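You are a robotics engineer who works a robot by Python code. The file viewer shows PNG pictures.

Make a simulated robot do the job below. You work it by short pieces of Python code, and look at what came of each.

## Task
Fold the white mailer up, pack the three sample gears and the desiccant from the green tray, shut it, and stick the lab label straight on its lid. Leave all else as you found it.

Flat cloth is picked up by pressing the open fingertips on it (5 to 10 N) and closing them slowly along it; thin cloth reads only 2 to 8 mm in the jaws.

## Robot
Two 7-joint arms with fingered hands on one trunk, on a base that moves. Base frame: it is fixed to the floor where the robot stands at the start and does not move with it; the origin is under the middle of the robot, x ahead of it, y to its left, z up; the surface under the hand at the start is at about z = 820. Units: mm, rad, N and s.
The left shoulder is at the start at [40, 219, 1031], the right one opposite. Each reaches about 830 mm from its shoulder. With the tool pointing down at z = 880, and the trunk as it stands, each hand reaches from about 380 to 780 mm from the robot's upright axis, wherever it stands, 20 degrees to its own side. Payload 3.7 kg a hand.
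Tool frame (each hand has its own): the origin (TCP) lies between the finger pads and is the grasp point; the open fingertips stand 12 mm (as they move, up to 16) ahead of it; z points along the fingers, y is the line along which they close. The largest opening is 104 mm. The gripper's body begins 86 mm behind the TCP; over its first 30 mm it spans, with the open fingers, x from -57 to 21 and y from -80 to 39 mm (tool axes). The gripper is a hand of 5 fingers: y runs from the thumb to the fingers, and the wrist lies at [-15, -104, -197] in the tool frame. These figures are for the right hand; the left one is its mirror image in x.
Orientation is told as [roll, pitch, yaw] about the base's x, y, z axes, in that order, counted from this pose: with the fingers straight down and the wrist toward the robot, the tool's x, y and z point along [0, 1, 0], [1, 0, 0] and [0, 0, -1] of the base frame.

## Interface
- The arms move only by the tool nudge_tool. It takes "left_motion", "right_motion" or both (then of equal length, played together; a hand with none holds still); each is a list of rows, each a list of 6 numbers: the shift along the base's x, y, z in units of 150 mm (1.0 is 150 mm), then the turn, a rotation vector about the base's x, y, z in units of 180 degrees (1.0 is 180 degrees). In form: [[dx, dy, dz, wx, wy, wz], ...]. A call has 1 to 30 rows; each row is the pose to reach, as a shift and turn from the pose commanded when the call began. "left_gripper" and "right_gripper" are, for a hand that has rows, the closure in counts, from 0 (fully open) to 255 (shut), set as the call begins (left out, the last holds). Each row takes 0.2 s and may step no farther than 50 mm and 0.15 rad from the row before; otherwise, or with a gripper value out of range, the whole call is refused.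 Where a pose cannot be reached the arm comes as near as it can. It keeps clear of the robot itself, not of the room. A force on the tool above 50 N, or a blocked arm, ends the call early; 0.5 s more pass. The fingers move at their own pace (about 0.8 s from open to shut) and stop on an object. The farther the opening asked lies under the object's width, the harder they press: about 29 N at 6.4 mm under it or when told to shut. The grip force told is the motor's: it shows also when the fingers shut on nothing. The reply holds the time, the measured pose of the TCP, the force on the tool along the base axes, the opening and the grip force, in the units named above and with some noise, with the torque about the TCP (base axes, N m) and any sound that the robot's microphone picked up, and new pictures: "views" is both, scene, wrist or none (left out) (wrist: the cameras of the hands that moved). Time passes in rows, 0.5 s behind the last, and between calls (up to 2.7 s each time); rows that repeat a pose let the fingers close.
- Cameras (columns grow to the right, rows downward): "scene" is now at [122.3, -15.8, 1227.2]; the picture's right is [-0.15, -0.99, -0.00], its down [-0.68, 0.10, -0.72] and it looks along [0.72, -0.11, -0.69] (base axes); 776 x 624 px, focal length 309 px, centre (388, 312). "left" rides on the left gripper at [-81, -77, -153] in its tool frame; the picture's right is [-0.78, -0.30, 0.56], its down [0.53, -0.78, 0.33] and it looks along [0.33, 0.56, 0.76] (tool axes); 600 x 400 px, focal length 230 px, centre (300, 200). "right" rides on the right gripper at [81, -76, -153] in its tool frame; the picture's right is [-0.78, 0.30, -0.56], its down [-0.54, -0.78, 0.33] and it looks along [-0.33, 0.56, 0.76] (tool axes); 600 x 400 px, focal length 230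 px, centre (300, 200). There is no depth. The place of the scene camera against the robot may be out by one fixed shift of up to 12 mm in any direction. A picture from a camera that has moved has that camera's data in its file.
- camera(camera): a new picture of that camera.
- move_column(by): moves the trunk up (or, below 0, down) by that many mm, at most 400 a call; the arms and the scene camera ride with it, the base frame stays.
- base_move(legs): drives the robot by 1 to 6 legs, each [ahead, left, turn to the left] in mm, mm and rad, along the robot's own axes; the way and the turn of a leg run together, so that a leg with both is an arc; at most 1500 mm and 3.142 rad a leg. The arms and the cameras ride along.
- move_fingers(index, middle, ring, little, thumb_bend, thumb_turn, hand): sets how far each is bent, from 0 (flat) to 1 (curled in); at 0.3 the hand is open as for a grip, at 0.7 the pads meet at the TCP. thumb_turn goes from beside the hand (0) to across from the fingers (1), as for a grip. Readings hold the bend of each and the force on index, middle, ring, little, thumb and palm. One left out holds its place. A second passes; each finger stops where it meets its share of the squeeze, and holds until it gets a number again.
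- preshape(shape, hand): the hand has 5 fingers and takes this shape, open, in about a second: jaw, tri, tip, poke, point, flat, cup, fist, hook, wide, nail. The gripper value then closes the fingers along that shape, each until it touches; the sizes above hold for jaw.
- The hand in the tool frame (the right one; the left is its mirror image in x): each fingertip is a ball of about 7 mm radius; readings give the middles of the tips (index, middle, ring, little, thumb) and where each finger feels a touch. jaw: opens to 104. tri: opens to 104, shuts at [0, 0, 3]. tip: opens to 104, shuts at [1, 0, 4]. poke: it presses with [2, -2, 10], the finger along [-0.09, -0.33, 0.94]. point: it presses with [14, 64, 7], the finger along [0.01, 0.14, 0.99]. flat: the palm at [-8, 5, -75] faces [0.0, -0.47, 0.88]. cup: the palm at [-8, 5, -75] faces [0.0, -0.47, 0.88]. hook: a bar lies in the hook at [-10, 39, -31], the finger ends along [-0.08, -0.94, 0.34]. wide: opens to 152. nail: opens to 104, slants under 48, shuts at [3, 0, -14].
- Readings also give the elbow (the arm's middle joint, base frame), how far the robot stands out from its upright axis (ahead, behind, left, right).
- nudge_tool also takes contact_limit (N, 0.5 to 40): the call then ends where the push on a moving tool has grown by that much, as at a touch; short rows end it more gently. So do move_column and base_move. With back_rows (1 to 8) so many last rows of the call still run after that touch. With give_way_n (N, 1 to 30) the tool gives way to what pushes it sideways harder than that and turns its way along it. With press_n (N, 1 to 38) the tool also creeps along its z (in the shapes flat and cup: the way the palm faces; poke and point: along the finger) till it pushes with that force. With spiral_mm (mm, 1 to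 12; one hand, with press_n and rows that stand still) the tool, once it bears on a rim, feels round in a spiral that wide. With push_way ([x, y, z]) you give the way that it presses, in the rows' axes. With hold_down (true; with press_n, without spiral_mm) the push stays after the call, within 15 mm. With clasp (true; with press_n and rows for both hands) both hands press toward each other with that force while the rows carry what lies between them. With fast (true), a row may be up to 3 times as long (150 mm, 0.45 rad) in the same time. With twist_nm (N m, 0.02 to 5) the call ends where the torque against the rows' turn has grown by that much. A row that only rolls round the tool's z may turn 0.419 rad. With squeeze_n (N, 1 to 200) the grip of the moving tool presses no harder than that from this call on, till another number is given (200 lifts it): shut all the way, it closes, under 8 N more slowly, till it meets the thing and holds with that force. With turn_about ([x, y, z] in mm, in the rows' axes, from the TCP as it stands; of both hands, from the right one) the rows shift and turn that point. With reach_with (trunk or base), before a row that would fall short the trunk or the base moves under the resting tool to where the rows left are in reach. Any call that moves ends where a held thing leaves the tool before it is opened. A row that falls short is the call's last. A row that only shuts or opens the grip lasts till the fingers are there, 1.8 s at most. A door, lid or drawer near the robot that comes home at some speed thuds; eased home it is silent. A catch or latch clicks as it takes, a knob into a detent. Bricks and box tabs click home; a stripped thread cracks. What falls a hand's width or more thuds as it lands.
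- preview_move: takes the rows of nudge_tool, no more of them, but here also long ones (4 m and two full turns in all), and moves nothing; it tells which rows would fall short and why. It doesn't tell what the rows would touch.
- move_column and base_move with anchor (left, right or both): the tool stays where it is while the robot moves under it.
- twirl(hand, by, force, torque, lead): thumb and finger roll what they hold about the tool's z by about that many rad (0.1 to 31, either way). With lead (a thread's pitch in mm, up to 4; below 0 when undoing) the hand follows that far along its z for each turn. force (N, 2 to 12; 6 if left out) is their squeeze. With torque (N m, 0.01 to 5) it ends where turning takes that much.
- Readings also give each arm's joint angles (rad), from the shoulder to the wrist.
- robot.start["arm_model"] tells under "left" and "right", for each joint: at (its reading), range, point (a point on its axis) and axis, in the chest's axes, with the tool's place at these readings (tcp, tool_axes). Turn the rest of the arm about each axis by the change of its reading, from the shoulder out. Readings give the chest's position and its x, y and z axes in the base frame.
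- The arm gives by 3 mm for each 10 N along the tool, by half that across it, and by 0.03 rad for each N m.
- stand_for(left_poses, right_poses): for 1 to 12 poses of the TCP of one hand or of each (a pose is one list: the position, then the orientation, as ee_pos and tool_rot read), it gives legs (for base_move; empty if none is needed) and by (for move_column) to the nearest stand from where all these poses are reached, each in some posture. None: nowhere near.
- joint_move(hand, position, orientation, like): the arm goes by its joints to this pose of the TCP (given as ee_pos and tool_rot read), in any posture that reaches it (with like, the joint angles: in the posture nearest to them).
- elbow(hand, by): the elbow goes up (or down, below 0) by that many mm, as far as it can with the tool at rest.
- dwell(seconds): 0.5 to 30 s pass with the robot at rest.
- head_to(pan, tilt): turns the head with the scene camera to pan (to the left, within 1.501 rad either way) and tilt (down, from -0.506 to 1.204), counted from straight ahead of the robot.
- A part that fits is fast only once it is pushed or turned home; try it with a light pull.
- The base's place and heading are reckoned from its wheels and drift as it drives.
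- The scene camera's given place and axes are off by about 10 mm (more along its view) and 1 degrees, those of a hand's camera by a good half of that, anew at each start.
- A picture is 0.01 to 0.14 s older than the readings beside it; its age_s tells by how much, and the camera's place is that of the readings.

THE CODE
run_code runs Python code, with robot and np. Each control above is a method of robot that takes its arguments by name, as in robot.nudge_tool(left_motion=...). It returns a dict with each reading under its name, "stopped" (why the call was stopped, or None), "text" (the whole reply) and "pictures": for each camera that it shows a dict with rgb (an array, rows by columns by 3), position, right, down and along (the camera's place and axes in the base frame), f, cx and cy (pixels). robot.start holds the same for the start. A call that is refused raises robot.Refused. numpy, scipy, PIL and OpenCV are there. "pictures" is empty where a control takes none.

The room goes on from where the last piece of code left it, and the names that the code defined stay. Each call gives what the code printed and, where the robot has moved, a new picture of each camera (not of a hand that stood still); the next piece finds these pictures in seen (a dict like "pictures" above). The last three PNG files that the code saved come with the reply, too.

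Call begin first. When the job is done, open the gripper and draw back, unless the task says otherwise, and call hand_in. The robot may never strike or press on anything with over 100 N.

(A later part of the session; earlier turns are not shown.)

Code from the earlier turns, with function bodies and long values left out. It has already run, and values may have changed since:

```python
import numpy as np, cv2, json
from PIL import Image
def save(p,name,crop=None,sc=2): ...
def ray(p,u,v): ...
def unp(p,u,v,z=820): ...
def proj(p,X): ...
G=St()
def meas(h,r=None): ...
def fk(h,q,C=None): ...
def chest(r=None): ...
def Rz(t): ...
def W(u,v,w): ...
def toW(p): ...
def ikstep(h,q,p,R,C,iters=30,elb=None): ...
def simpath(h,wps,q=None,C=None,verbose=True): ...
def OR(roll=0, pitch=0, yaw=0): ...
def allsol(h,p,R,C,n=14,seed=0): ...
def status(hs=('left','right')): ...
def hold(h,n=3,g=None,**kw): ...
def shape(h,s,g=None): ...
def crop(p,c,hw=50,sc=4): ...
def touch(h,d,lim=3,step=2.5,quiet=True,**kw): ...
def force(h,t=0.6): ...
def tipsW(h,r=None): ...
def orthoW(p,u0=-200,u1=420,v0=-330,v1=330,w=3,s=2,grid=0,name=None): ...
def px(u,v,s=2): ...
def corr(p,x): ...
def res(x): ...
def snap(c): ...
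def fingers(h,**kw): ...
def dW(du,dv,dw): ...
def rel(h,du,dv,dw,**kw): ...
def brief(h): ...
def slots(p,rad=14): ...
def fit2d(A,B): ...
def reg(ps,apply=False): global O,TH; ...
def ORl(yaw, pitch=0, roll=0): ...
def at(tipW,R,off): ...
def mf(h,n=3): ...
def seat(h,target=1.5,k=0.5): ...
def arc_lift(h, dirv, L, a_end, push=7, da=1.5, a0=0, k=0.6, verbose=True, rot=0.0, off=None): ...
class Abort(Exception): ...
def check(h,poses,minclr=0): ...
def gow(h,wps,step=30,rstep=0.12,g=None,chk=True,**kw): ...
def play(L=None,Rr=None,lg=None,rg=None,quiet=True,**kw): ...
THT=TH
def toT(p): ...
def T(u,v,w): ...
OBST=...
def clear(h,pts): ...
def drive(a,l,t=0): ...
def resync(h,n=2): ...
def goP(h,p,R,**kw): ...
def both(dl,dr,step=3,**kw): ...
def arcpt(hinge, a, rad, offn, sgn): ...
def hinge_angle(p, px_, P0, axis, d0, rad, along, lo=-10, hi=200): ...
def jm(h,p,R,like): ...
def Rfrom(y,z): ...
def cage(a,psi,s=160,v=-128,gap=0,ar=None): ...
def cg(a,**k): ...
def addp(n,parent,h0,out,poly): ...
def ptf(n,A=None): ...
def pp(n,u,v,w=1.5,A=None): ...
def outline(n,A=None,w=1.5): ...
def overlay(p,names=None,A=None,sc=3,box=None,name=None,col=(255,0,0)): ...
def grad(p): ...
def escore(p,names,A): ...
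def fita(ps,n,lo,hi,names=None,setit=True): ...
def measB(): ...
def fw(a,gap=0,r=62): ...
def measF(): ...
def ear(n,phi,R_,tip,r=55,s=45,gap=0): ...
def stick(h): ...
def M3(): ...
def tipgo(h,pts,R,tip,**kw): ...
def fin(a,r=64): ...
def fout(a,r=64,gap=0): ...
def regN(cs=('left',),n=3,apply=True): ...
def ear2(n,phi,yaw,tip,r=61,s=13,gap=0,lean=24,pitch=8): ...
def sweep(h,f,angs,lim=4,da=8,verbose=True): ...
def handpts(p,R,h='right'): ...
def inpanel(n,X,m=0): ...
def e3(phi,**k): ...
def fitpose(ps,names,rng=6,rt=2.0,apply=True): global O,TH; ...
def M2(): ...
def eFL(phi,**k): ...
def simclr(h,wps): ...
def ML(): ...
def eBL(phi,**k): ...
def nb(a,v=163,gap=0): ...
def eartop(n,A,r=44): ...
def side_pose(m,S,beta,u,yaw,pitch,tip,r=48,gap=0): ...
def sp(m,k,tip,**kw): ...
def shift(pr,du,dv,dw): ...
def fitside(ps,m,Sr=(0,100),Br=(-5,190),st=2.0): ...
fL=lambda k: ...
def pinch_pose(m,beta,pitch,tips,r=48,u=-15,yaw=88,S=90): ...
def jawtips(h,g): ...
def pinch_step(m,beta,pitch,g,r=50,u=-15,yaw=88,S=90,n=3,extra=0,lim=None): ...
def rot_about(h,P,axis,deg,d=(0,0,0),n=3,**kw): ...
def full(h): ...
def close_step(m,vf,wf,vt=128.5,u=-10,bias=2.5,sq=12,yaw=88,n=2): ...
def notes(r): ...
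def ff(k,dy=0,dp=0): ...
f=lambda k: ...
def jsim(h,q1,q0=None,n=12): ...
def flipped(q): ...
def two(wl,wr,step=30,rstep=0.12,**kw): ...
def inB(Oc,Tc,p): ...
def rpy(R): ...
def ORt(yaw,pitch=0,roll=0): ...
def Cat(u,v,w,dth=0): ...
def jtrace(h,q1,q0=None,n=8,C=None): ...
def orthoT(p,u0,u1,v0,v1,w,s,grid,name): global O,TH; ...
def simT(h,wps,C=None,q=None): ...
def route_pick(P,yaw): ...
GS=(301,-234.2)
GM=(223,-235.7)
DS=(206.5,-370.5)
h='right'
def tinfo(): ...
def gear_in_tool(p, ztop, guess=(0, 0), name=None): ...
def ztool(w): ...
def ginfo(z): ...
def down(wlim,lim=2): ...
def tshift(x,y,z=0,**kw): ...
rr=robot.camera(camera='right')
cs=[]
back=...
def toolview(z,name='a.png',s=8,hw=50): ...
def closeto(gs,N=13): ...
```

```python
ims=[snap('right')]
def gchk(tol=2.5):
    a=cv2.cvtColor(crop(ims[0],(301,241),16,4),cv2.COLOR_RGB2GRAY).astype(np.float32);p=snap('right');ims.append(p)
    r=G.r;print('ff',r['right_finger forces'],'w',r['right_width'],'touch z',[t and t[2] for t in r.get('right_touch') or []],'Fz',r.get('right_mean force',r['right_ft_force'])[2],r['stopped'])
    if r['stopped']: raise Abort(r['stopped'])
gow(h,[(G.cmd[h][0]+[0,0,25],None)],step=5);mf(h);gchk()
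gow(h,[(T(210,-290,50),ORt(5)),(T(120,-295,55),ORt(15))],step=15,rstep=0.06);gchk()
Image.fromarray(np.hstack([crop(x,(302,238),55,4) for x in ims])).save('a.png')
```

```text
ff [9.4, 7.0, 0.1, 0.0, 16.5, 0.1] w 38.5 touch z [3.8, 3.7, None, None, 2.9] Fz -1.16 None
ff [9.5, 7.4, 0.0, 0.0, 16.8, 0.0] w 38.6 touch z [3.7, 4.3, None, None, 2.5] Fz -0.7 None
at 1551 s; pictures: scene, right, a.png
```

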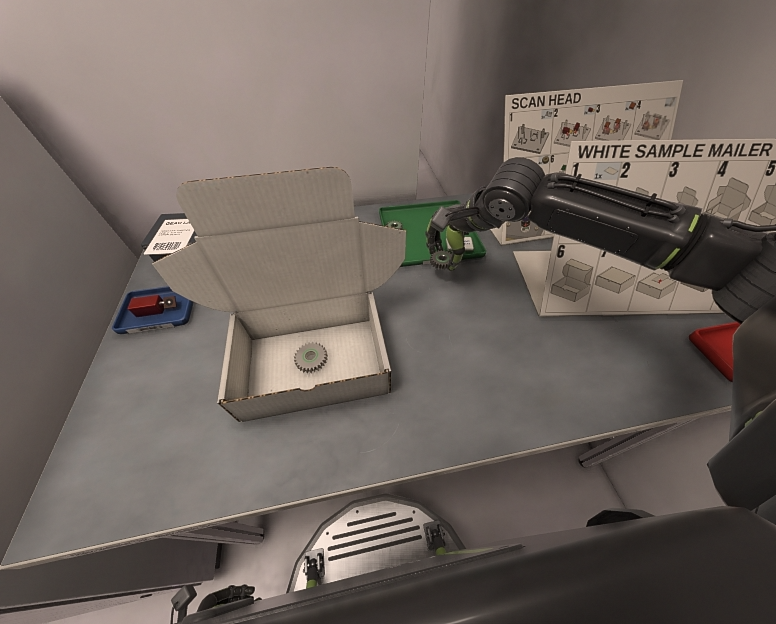

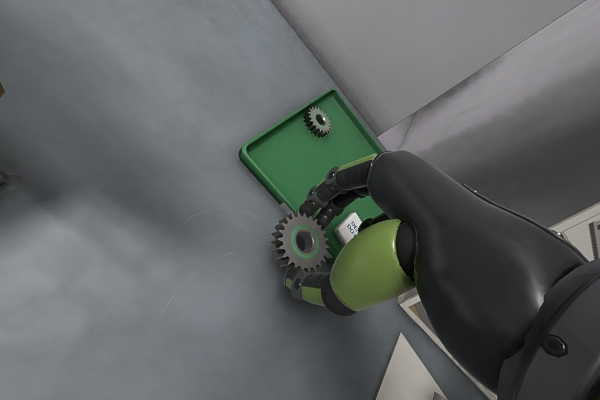

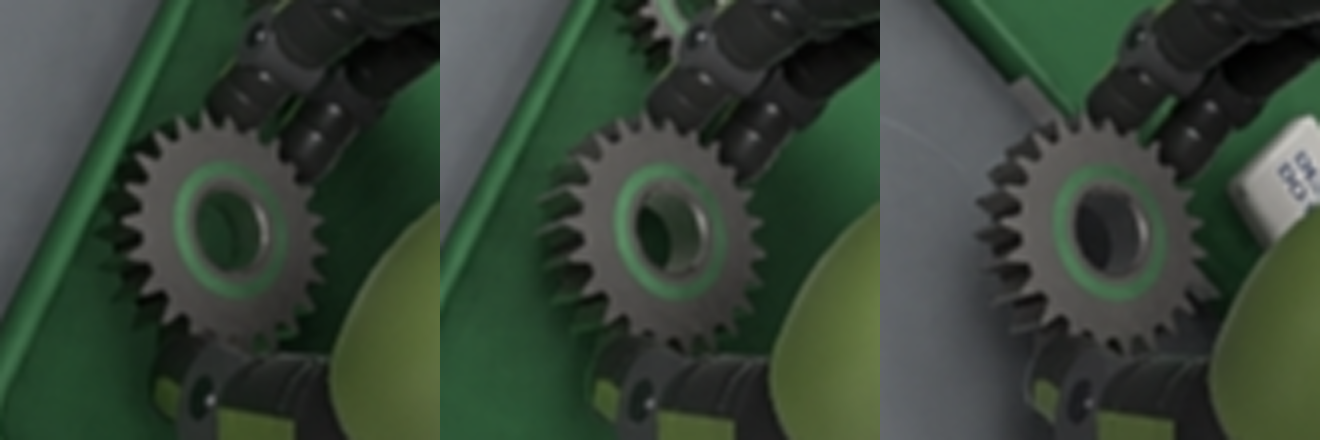

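```python
gow(h,[(T(-50,-275,60),ORt(35)),(T(-60,-240,105),ORt(35))],step=18,rstep=0.06);gchk()
gow(h,[(W(-20,-120,108),ORl(35)),(W(-5,40,108),ORl(15))],step=18,rstep=0.06);gchk()
gow(h,[(W(5,66,70),ORl(6)),(W(12,68,24),ORl(5,-0.5))],step=10,rstep=0.06,contact_limit=4);gchk()
down(10,2.5)
if toW(meas(h)[0])[2]<18:
    hold(h,4,g=130);mf(h);brief(h)
    gow(h,[shift(G.cmd[h],-2,0,25)],step=6,contact_limit=4)
    gow(h,[(W(-10,40,115),ORl(15))],step=20)
Image.fromarray(np.hstack([crop(x,(302,238),55,3) for x in ims[2:]])).save('a.png')
```

```text
ff [9.7, 7.3, 0.1, 0.1, 16.8, 0.0] w 38.5 touch z [3.4, 4.4, None, None, 3.2] Fz -1.5 None
ff [13.0, 8.6, 0.0, 0.1, 21.1, 0.1] w 38.1 touch z [3.8, 3.8, None, None, 2.8] Fz -2.2 None
ff [11.6, 8.6, 0.1, 0.1, 21.6, 0.0] w 38.4 touch z [3.8, 3.9, None, None, 3.3] Fz -1.1 None
down [11.7 68.2 15.4] [11.7, 9.1, 0.1, 0.0, 20.7, 0.0] Fz 0.06 True
r tcp [11.6 68.  15.4] F [ 0.3  0.3 -0.3] ff [0.1, 0.0, 0.0, 0.1, 0.0, 0.0] touch [] th [-21.6  65.6  11.8] ix [44.8 80.4 11.6] None
at 1572 s; pictures: scene, right, a.png
```

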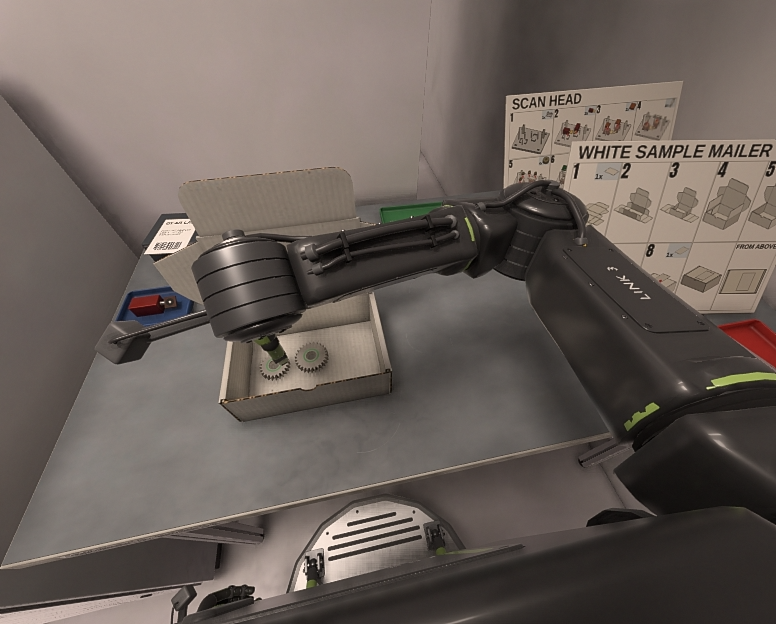

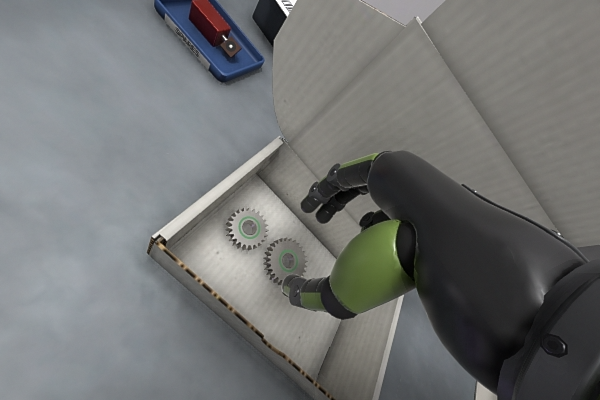

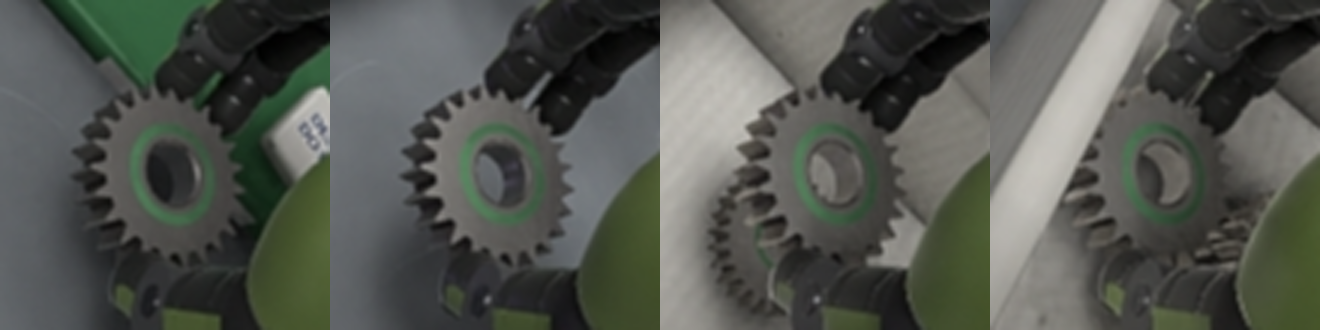

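```python
back=[(W(-20,-120,115),ORl(35)),(T(-50,-280,115),ORt(35)),(T(100,-295,110),ORt(15)),(T(250,-280,80),ORt(0)),(T(*GS,55),ORt(0,-0.8))]
simT(h,back+[(T(*GS,15),ORt(0,-0.8))])
gow(h,back,step=25,g=110);resync(h)
gow(h,[(T(*GS,30),ORt(0,-0.8))],step=8);mf(h);toolview(30-16.5);tinfo();status([h])
```

```text
err 0 clr 53 hand-lid 35 arm-lid 122 q=[ 1.38  0.85 -1.36  2.4   1.03 -1.32  0.95] elbow=[-177. -500.  272.] wrist=[-145. -211.  312.]
 err 0 clr 113 hand-lid 33 arm-lid 165 q=[ 1.34  1.35 -1.31  2.32  1.32 -1.03  0.41] elbow=[-312. -579.  295.] wrist=[-127. -352.  312.]
 err 0 clr 39 hand-lid 46 arm-lid 133 q=[ 1.38  1.01 -1.33  1.83  1.14 -1.12  0.6 ] elbow=[-214. -532.  279.] wrist=[   3. -336.  307.]
 err 0 clr 23 hand-lid 67 arm-lid 108 q=[ 1.41  0.54 -1.36  1.08  1.05 -1.06  0.6 ] elbow=[-119. -422.  268.] wrist=[ 146. -295.  277.]
 err 0 clr 54 hand-lid 157 arm-lid 65 q=[ 1.41  0.24 -1.36  0.61  1.07 -0.93  0.45] elbow=[ -88. -332.  263.] wrist=[ 194. -249.  251.]
 err 0 clr 104 hand-lid 169 arm-lid 48 q=[ 1.35  0.2  -1.36  0.53  1.07 -0.85  0.42] elbow=[ -89. -320.  245.] wrist=[ 194. -249.  211.]
tcp [ 301.7 -233.    29.9] F [ 0.15 -0.08 -0.02] ff [0.0, 0.0, 0.0, 0.0, 0.1, 0.0] w 57.3 grip 0.0 touch [] None
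right tcp [ 350.  -217.7   29.9] rpy [ 0.1 -1.  -0.5] elbow [ -44. -315.  253.] wrist [ 239. -233.  225.] clr 101 q [ 1.36  0.23 -1.34  0.6   1.03 -0.89  0.45]
at 1582 s; pictures: scene, right, a.png
```

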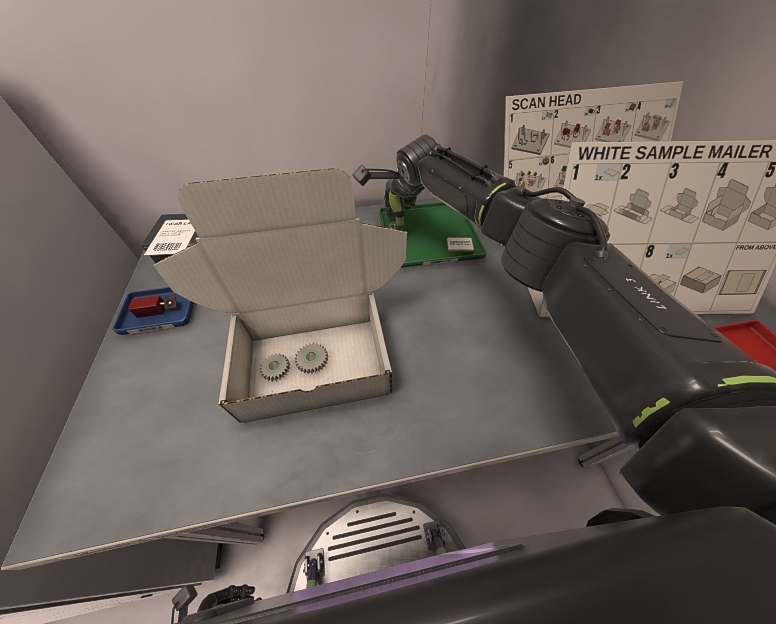

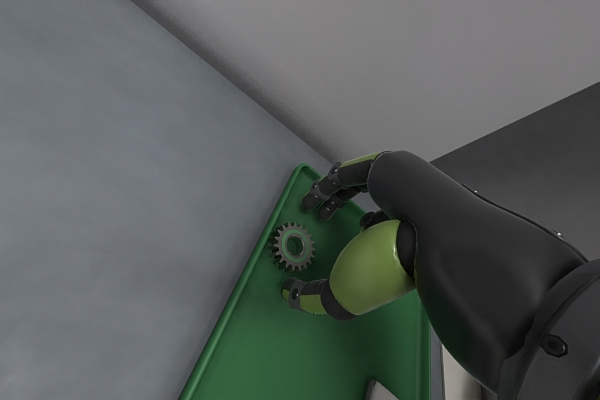

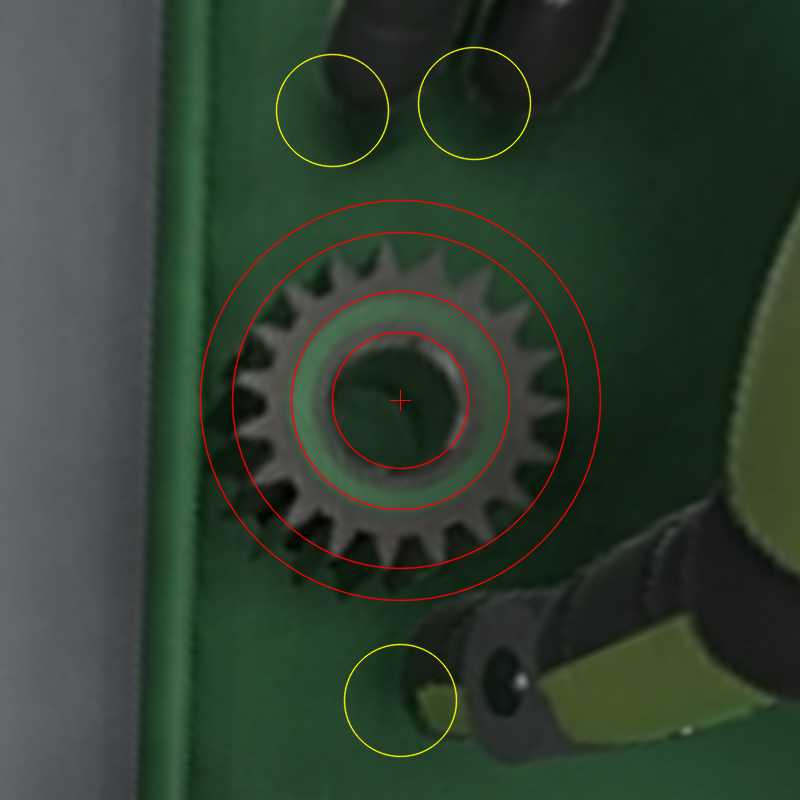

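```python
tshift(0.4,-0.5);down(10,2)
closeto((145,160,168,175,182,189,196))
toolview(0,'b.png');ims=[snap('right')]
gow(h,[(G.cmd[h][0]+[0,0,25],None)],step=5);mf(h);gchk()
gow(h,[(T(250,-280,50),ORt(5)),(T(120,-295,55),ORt(15))],step=15,rstep=0.06);gchk()
Image.fromarray(np.hstack([crop(x,(302,238),55,4) for x in ims])).save('a.png')
simT(h,[(T(-50,-275,60),ORt(35)),(T(-60,-240,105),ORt(35)),(W(-20,-120,108),ORl(45)),(W(-30,20,108),ORl(70)),(W(-35,30,60),ORl(75)),(W(-35,32,15),ORl(75))])
```

```text
down [ 349.3 -217.2   15.6] [0.1, 0.1, 0.1, 0.1, 0.1, 0.0] Fz 0.19 True
145 ff [0.0, 0.1, 0.1, 0.0, 0.4, 0.0] w 46.2 grip 0.1 Fz 0.28
160 ff [1.4, 0.3, 0.0, 0.1, 1.7, 0.0] w 36.7 grip 0.7 Fz 0.45
168 ff [1.8, 0.6, 0.0, 0.1, 2.6, 0.1] w 36.2 grip 3.8 Fz 0.5
175 ff [4.5, 2.8, 0.0, 0.0, 7.2, 0.0] w 34.6 grip 6.5 Fz 0.38
182 ff [6.1, 4.2, 0.1, 0.1, 9.6, 0.0] w 33.0 grip 13.5 Fz 0.58
189 ff [13.2, 9.3, 0.0, 0.1, 22.9, 0.0] w 29.9 grip 15.8 Fz 0.31
ff [13.1, 9.0, 0.0, 0.0, 22.8, 0.0] w 31.4 touch z [4.0, 4.7, None, None, 2.8] Fz -0.8 None
ff [13.1, 8.8, 0.1, 0.0, 22.6, 0.0] w 31.4 touch z [4.6, 3.7, None, None, 2.8] Fz -0.4 None
 err 0 clr 38 hand-lid 51 arm-lid 115 q=[ 1.16  1.31 -1.32  2.31  1.12 -0.94  0.47] elbow=[-306. -580.  272.] wrist=[-127. -347.  257.]
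 err 0 clr 121 hand-lid 48 arm-lid 180 q=[ 1.26  1.22 -1.25  2.38  1.17 -1.11  0.6 ] elbow=[-276. -569.  276.] wrist=[-137. -312.  302.]
 err 0 clr 103 hand-lid 32 arm-lid 150 q=[ 1.31  0.86 -1.29  2.35  1.1  -1.23  0.7 ] elbow=[-185. -507.  256.] wrist=[-132. -223.  305.]
 err 0 clr 54 hand-lid 35 arm-lid 89 q=[ 1.36  0.42 -1.36  2.07  1.2  -1.17  0.42] elbow=[-107. -389.  249.] wrist=[-101. -101.  305.]
 err 0 clr 65 hand-lid 47 arm-lid 83 q=[ 1.27  0.4  -1.43  2.03  1.15 -1.09  0.3 ] elbow=[-111. -384.  222.] wrist=[-97. -93. 257.]
 err 0 clr 72 hand-lid 48 arm-lid 81 q=[ 1.19  0.4  -1.49  1.98  1.05 -1.02  0.28] elbow=[-120. -383.  198.] wrist=[-97. -91. 212.]
at 1600 s; pictures: scene, right, b.png, a.png
```

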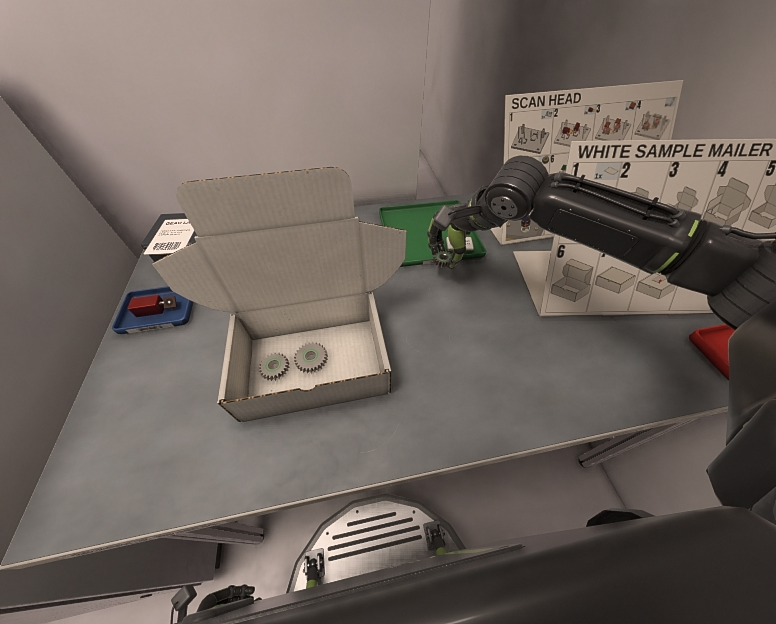

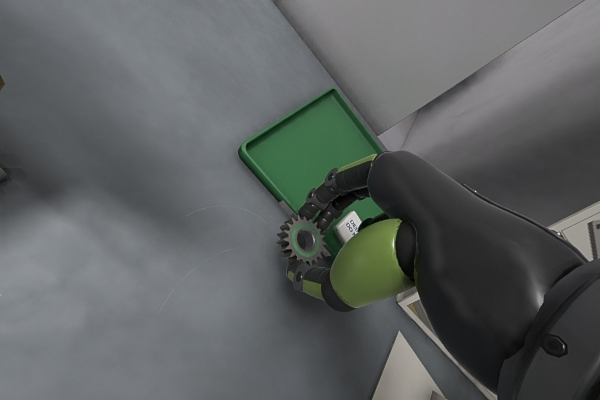

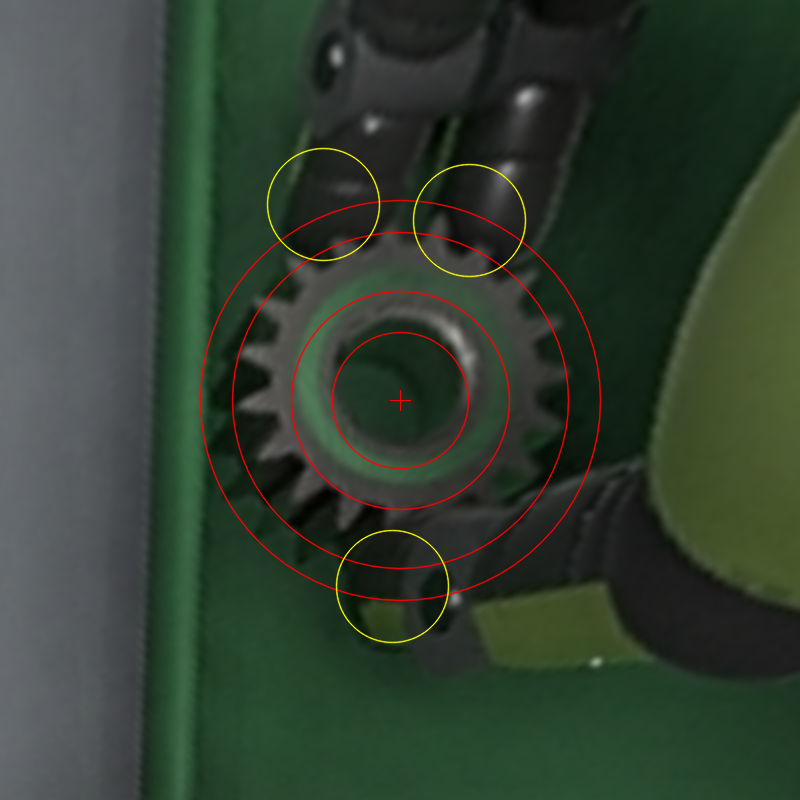

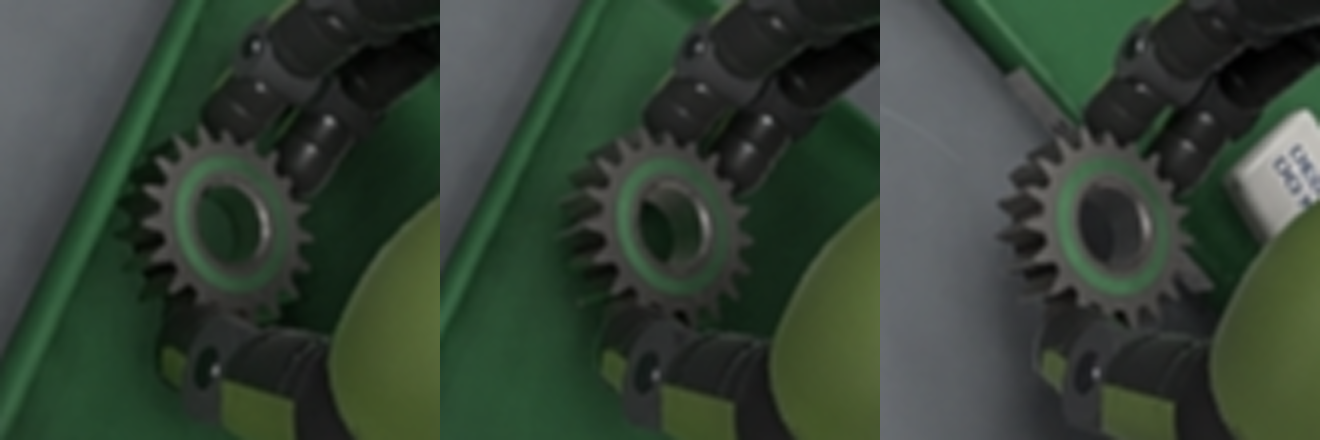

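```python
gow(h,[(T(-50,-275,60),ORt(35)),(T(-60,-240,105),ORt(35))],step=18,rstep=0.06);gchk()
gow(h,[(W(-20,-120,108),ORl(45)),(W(-30,20,108),ORl(75))],step=18,rstep=0.06);gchk()
gow(h,[(W(-35,32,70),ORl(85)),(W(-35,33,26),ORl(85,-0.5))],step=10,rstep=0.06,contact_limit=4);gchk()
toolview(11,'b.png',s=5,hw=80)
down(10,2.5)
if toW(meas(h)[0])[2]<18:
    hold(h,4,g=150);mf(h);brief(h)
    gow(h,[shift(G.cmd[h],0,0,25)],step=6,contact_limit=4)
    gow(h,[(W(-25,10,115),ORl(75))],step=20)
```

```text
ff [13.1, 8.7, 0.1, 0.1, 22.5, 0.0] w 31.4 touch z [5.0, 4.4, None, None, 2.7] Fz -0.6 None
ff [13.2, 8.5, 0.1, 0.0, 22.4, 0.1] w 31.4 touch z [3.6, 3.6, None, None, 2.4] Fz -0.2 None
ff [11.4, 8.9, 0.1, 0.0, 20.9, 0.0] w 31.0 touch z [4.1, 4.5, None, None, 3.7] Fz -1.2 None
down [-35.5  31.1  15.9] [12.4, 8.4, 0.0, 0.0, 21.5, 0.0] Fz -0.39 True
r tcp [-35.4  31.1  15.9] F [-0.4  0.2  0.2] ff [0.1, 0.0, 0.0, 0.0, 0.0, 0.0] touch [] th [-38.    1.9  13.1] ix [-40.9  61.5  12.1] None
at 1620 s; pictures: scene, right, b.png
```

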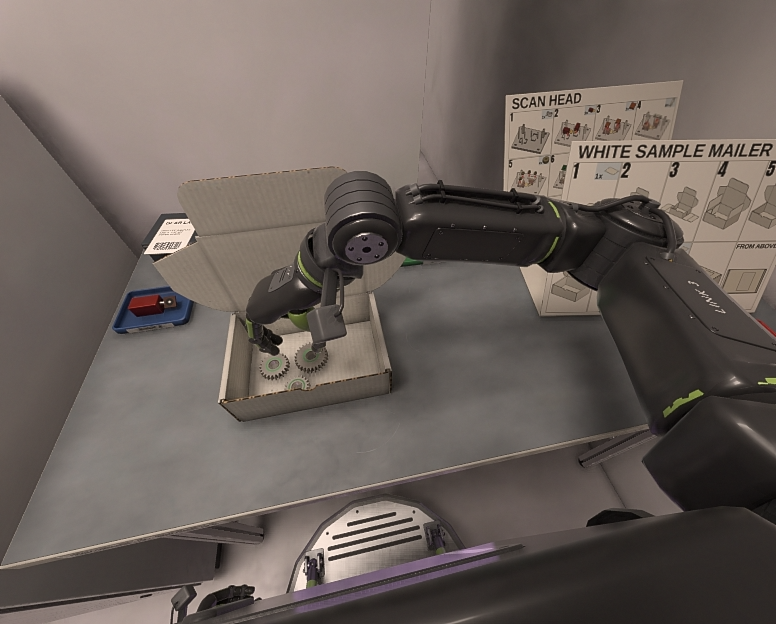

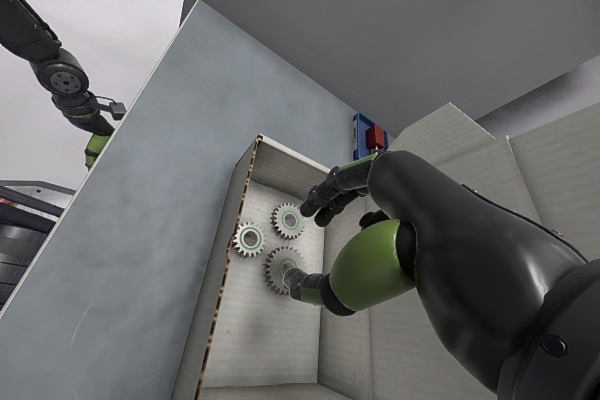

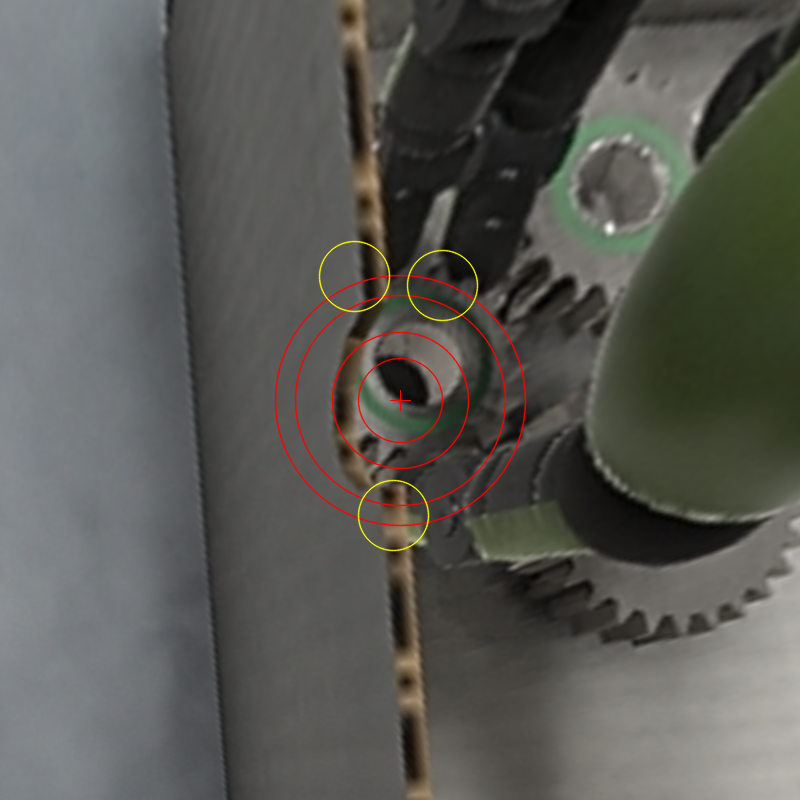

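```python
back=[(W(-20,-120,115),ORl(40)),(T(-50,-280,115),ORt(35)),(T(100,-295,110),ORt(15)),(T(190,-330,80),ORt(-8)),(T(*DS,55),ORt(-12,-0.8))]
simT(h,back+[(T(*DS,15),ORt(-12,-0.8))])
pc=snap('scene');save(pc,'a.png',[440,60,700,340],4)
```

```text
err 0 clr 55 hand-lid 35 arm-lid 89 q=[ 1.32  0.86 -1.28  2.38  1.07 -1.29  0.8 ] elbow=[-183. -502.  259.] wrist=[-139. -217.  312.]
 err 0 clr 112 hand-lid 32 arm-lid 162 q=[ 1.26  1.34 -1.22  2.32  1.32 -1.05  0.4 ] elbow=[-312. -579.  288.] wrist=[-127. -352.  312.]
 err 0 clr 39 hand-lid 46 arm-lid 133 q=[ 1.31  0.99 -1.24  1.82  1.12 -1.16  0.58] elbow=[-214. -530.  267.] wrist=[   3. -336.  307.]
 err 0 clr 16 hand-lid 71 arm-lid 116 q=[ 1.32  0.77 -1.28  1.43  0.92 -1.2   0.83] elbow=[-165. -483.  255.] wrist=[  84. -330.  277.]
 err 0 clr 2 hand-lid 122 arm-lid 126 q=[ 1.28  0.78 -1.28  1.31  0.9  -1.11  0.81] elbow=[-168. -485.  247.] wrist=[  99. -363.  251.]
 err 0 clr 3 hand-lid 139 arm-lid 132 q=[ 1.22  0.76 -1.3   1.28  0.85 -1.03  0.83] elbow=[-170. -481.  231.] wrist=[  99. -363.  211.]
at 1620 s; pictures: a.png
```

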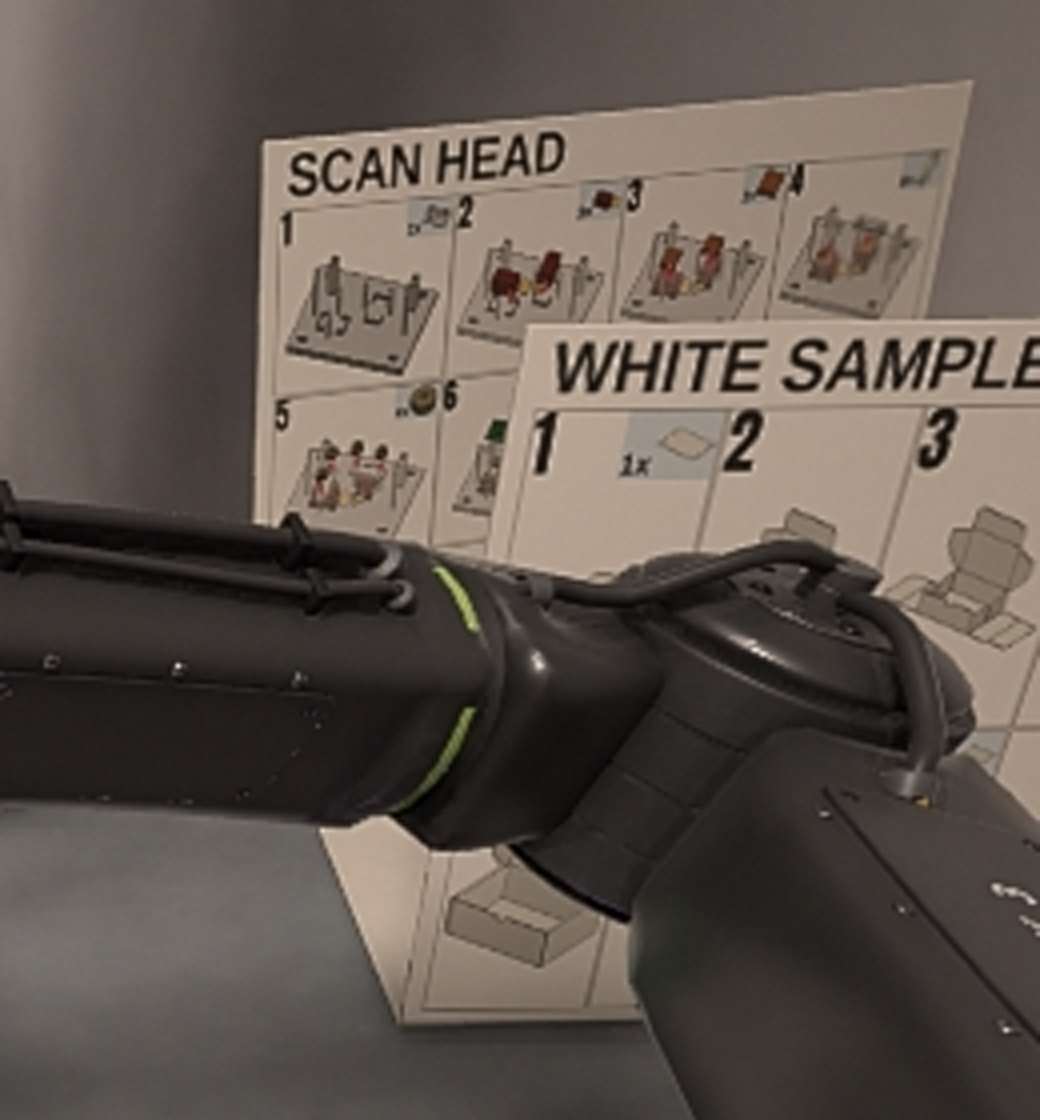

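```python
f0=toT(unp(pc,540.5,315.7));print(f0)
c=toT(pc['position']);d=Rz(-THT)@ray(pc,571.8,141)
n=np.array([-77,-406,0.]);n/=np.linalg.norm(n);t=(f0-c)@n/(d@n);top=c+t*d;print(top)
q=np.array([1.22,0.76,-1.3,1.28,0.85,-1.03,0.83]);pts=fk('right',q,chest())[2]
A=np.array([toT(pts[3]+(pts[5]-pts[3])*t) for t in np.linspace(0,1,30)]);B=np.array([f0+(top-f0)*t for t in np.linspace(0,1,30)])
print(np.linalg.norm(A[:,None]-B[None],axis=2).min())
```

```text
[ -22.67 -457.46    0.  ]
[ 130.18 -486.45  260.14]
106.80648852851515
at 1620 s; pictures: none, as the robot has not moved
```

```python
OBST[2]=([30,-900,0],[400,-470,270])
gow(h,back,step=25,g=110);resync(h);pa=snap('right')
gow(h,[(T(*DS,30),ORt(-12,-0.8))],step=8);mf(h);toolview(30-13.5);tinfo();status([h])
pb=snap('right');save(pb,'b.png',[200,160,400,330],6)
```

```text
tcp [ 206.7 -369.6   30.7] F [ 0.35 -0.33  0.36] ff [0.0, 0.0, 0.0, 0.1, 0.1, 0.0] w 58.0 grip 0.1 touch [] None
right tcp [ 254.  -353.7   30.7] rpy [  0.2  -0.9 -12.2] elbow [-121. -467.  235.] wrist [ 145. -347.  228.] clr 17 q [ 1.23  0.78 -1.27  1.31  0.85 -1.07  0.83]
at 1629 s; pictures: scene, right, a.png, b.png
```

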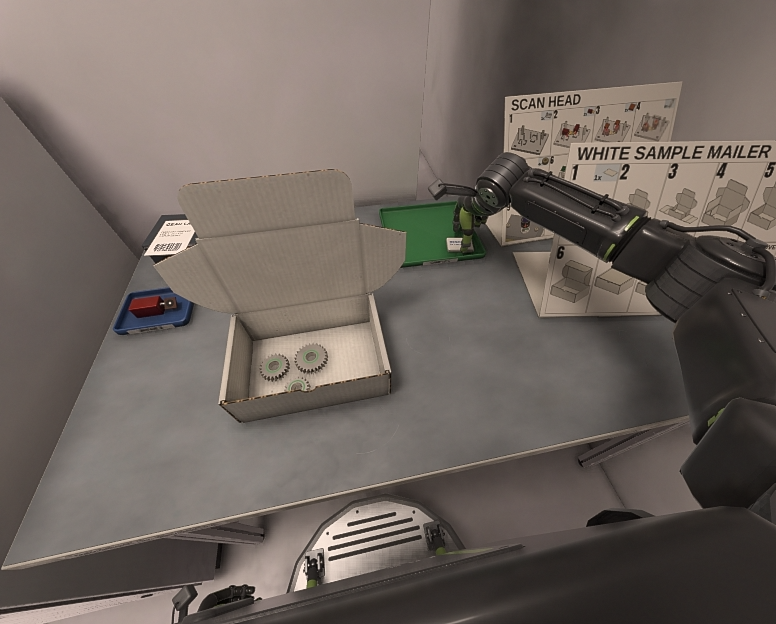

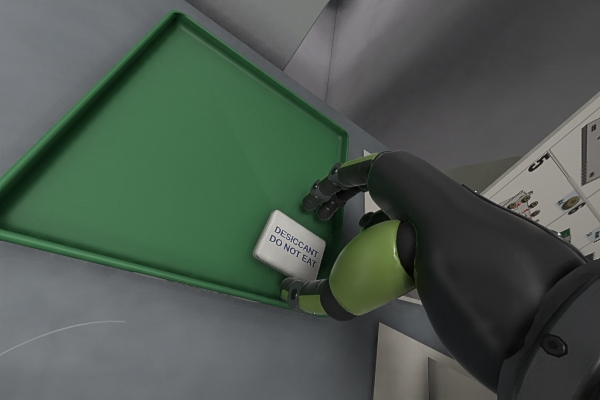

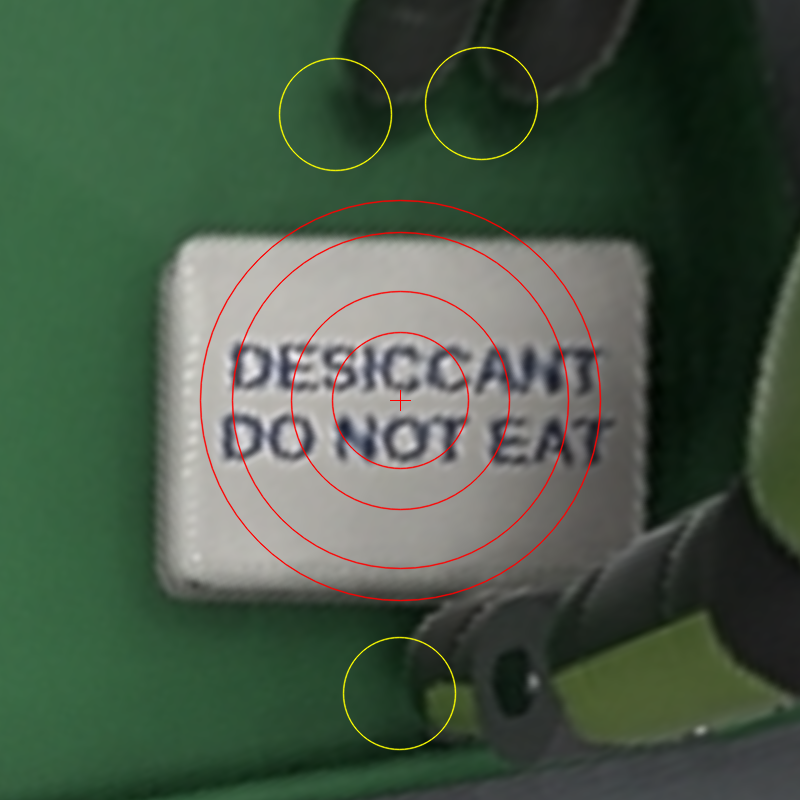

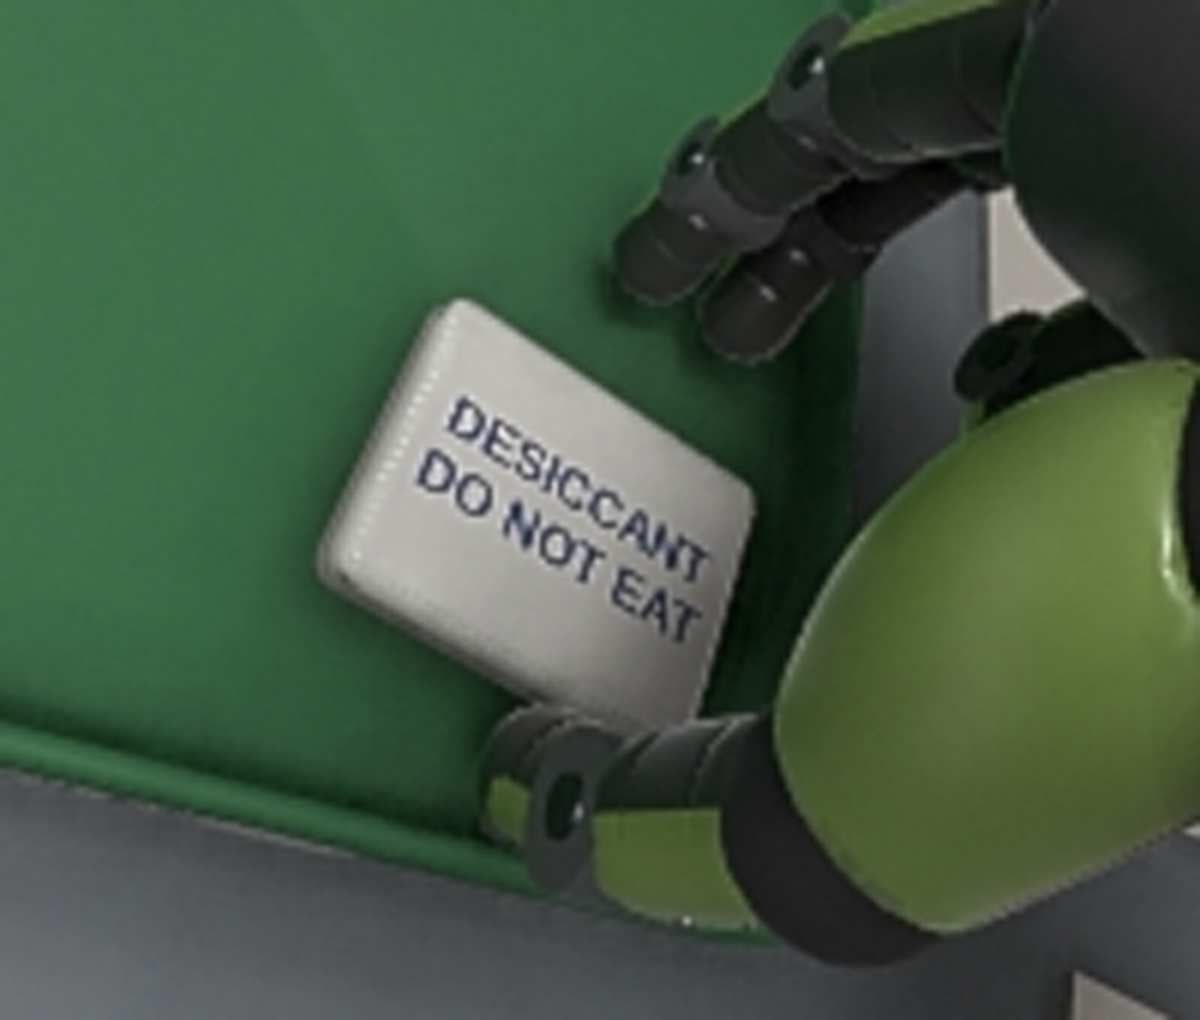

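```python
hold(h,3,g=128);tshift(-1.5,0.3);down(10,2.5);tinfo()
closeto((142,150,157,164,171),N=6)
toolview(1.5,'b.png');print(G.r.get('right_touch'));ims=[snap('right')]
gow(h,[(G.cmd[h][0]+[0,0,20],None)],step=4);mf(h);gchk()
Image.fromarray(np.hstack([crop(x,(302,238),55,4) for x in ims])).save('a.png')
```

```text
down [ 253.1 -356.    17.3] [0.1, 0.0, 0.1, 0.0, 0.2, 0.0] Fz 0.05 True
tcp [ 205.8 -372.    17.3] F [-0.13  0.16  0.05] ff [0.1, 0.0, 0.1, 0.0, 0.2, 0.0] w 51.3 grip 0.1 touch [] None
142 ff [0.0, 0.1, 0.0, 0.0, 0.1, 0.0] w 47.2 grip 0.0 Fz -0.01
150 ff [1.4, 0.9, 0.0, 0.1, 2.3, 0.1] w 41.9 grip 1.3 Fz 0.2
157 ff [2.6, 1.6, 0.0, 0.0, 4.4, 0.0] w 41.9 grip 10.2 Fz 0.27
164 ff [5.6, 4.2, 0.1, 0.0, 9.9, 0.1] w 39.3 grip 8.9 Fz 0.32
[[8.0, 21.8, 4.4], [-9.2, 21.8, 4.4], None, None, [0.6, -23.3, 2.6]]
ff [7.1, 5.5, 0.1, 0.1, 12.5, 0.0] w 39.0 touch z [3.9, 4.0, None, None, 2.6] Fz -0.28 None
at 1642 s; pictures: scene, right, b.png, a.png
```

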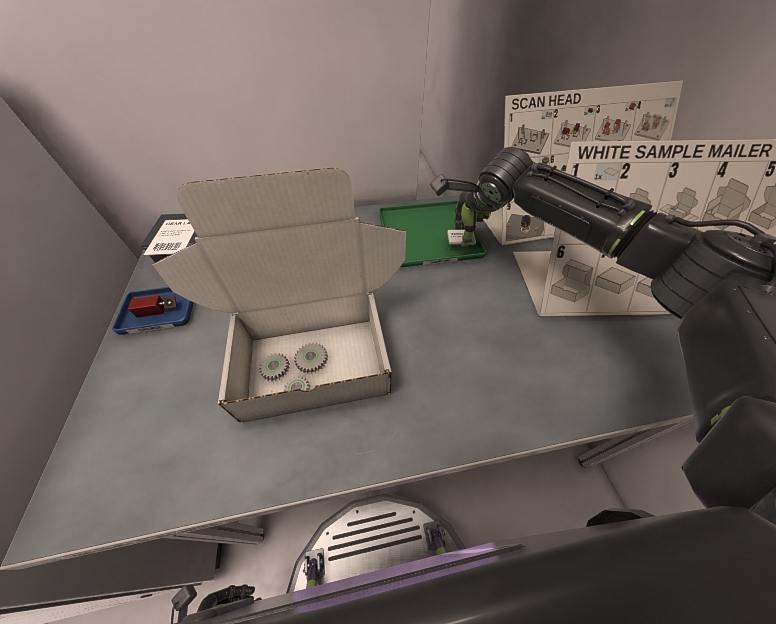

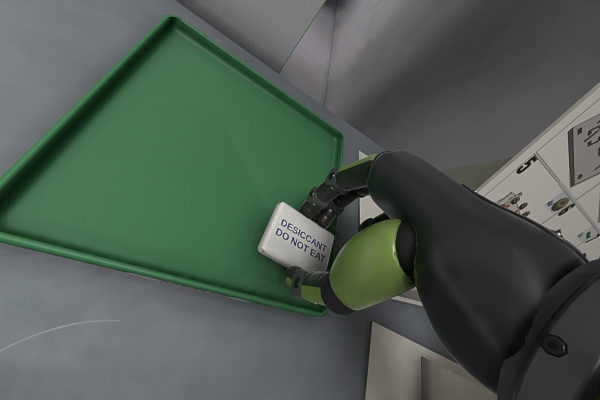

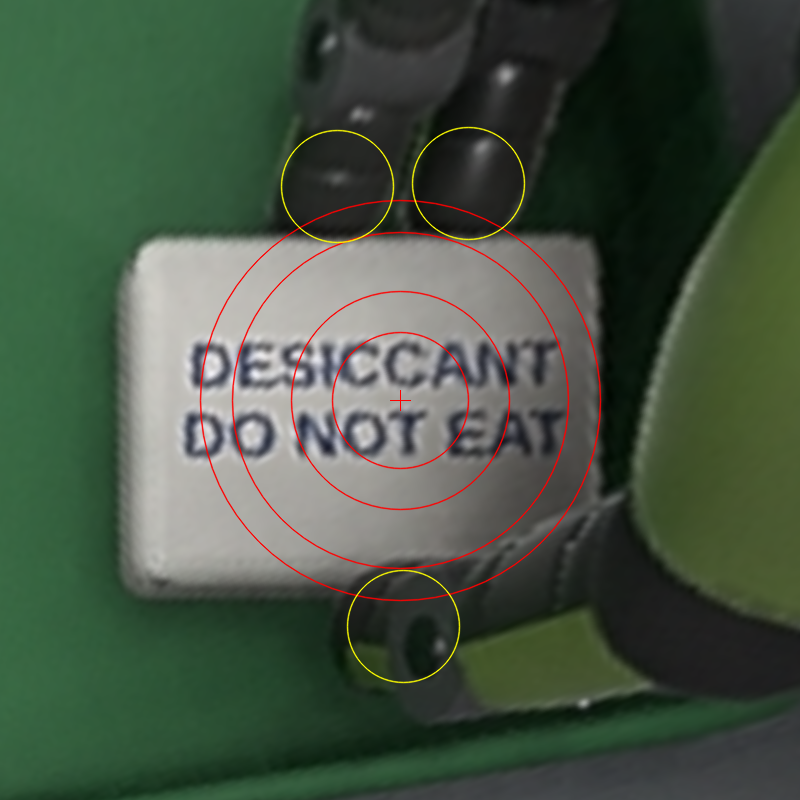

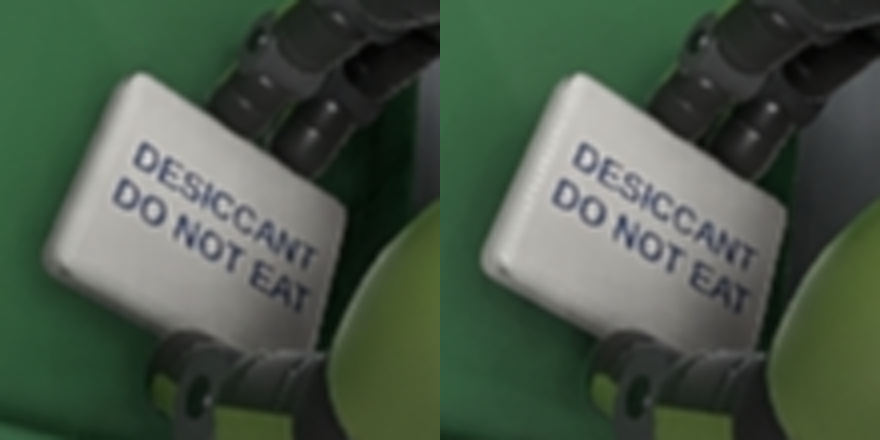

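```python
gow(h,[(T(170,-330,55),ORt(0)),(T(100,-295,55),ORt(15))],step=15,rstep=0.06);gchk()
gow(h,[(T(-50,-275,60),ORt(35)),(T(-60,-240,105),ORt(35))],step=18,rstep=0.06);gchk()
gow(h,[(W(-20,-120,108),ORl(50)),(W(-15,-52,108),ORl(62))],step=18,rstep=0.06);gchk()
gow(h,[(W(-15,-54,26),ORl(62,-0.5))],step=8,rstep=0.06,contact_limit=3);gchk()
toolview(11,'b.png',s=5,hw=80)
down(10,2)
if toW(meas(h)[0])[2]<19:
    hold(h,4,g=135);mf(h);brief(h)
    gow(h,[shift(G.cmd[h],0,0,25)],step=6,contact_limit=4)
    gow(h,[(W(-20,-45,115),ORl(55)),(W(-60,-110,150),ORl(45))],step=20)
Image.fromarray(np.hstack([crop(x,(302,238),55,3) for x in ims[2:]])).save('a.png')
```

```text
ff [6.1, 4.6, 0.0, 0.1, 10.7, 0.0] w 39.6 touch z [3.6, 4.5, None, None, 2.9] Fz 0.1 None
ff [6.2, 4.5, 0.1, 0.0, 10.6, 0.1] w 39.1 touch z [3.9, 4.8, None, None, 3.5] Fz 0.6 None
ff [6.0, 4.6, 0.0, 0.0, 10.5, 0.0] w 39.1 touch z [3.7, 4.0, None, None, 2.6] Fz -0.7 None
ff [4.7, 4.1, 0.0, 0.0, 8.7, 0.0] w 39.9 touch z [3.7, 3.7, None, None, 3.5] Fz -0.5 None
down [-14.5 -54.6  16.3] [6.5, 5.1, 0.1, 0.0, 11.7, 0.0] Fz 0.97 True
r tcp [-14.7 -54.8  16.2] F [-0.3 -0.8  1.2] ff [0.1, 1.8, 0.1, 0.0, 0.0, 0.1] touch [(1, [15.8, -20.0, 16.1])] th [-30.1 -84.2  12.9] ix [ -7.4 -24.   12.2] None
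at 1664 s; pictures: scene, right, b.png, a.png
```

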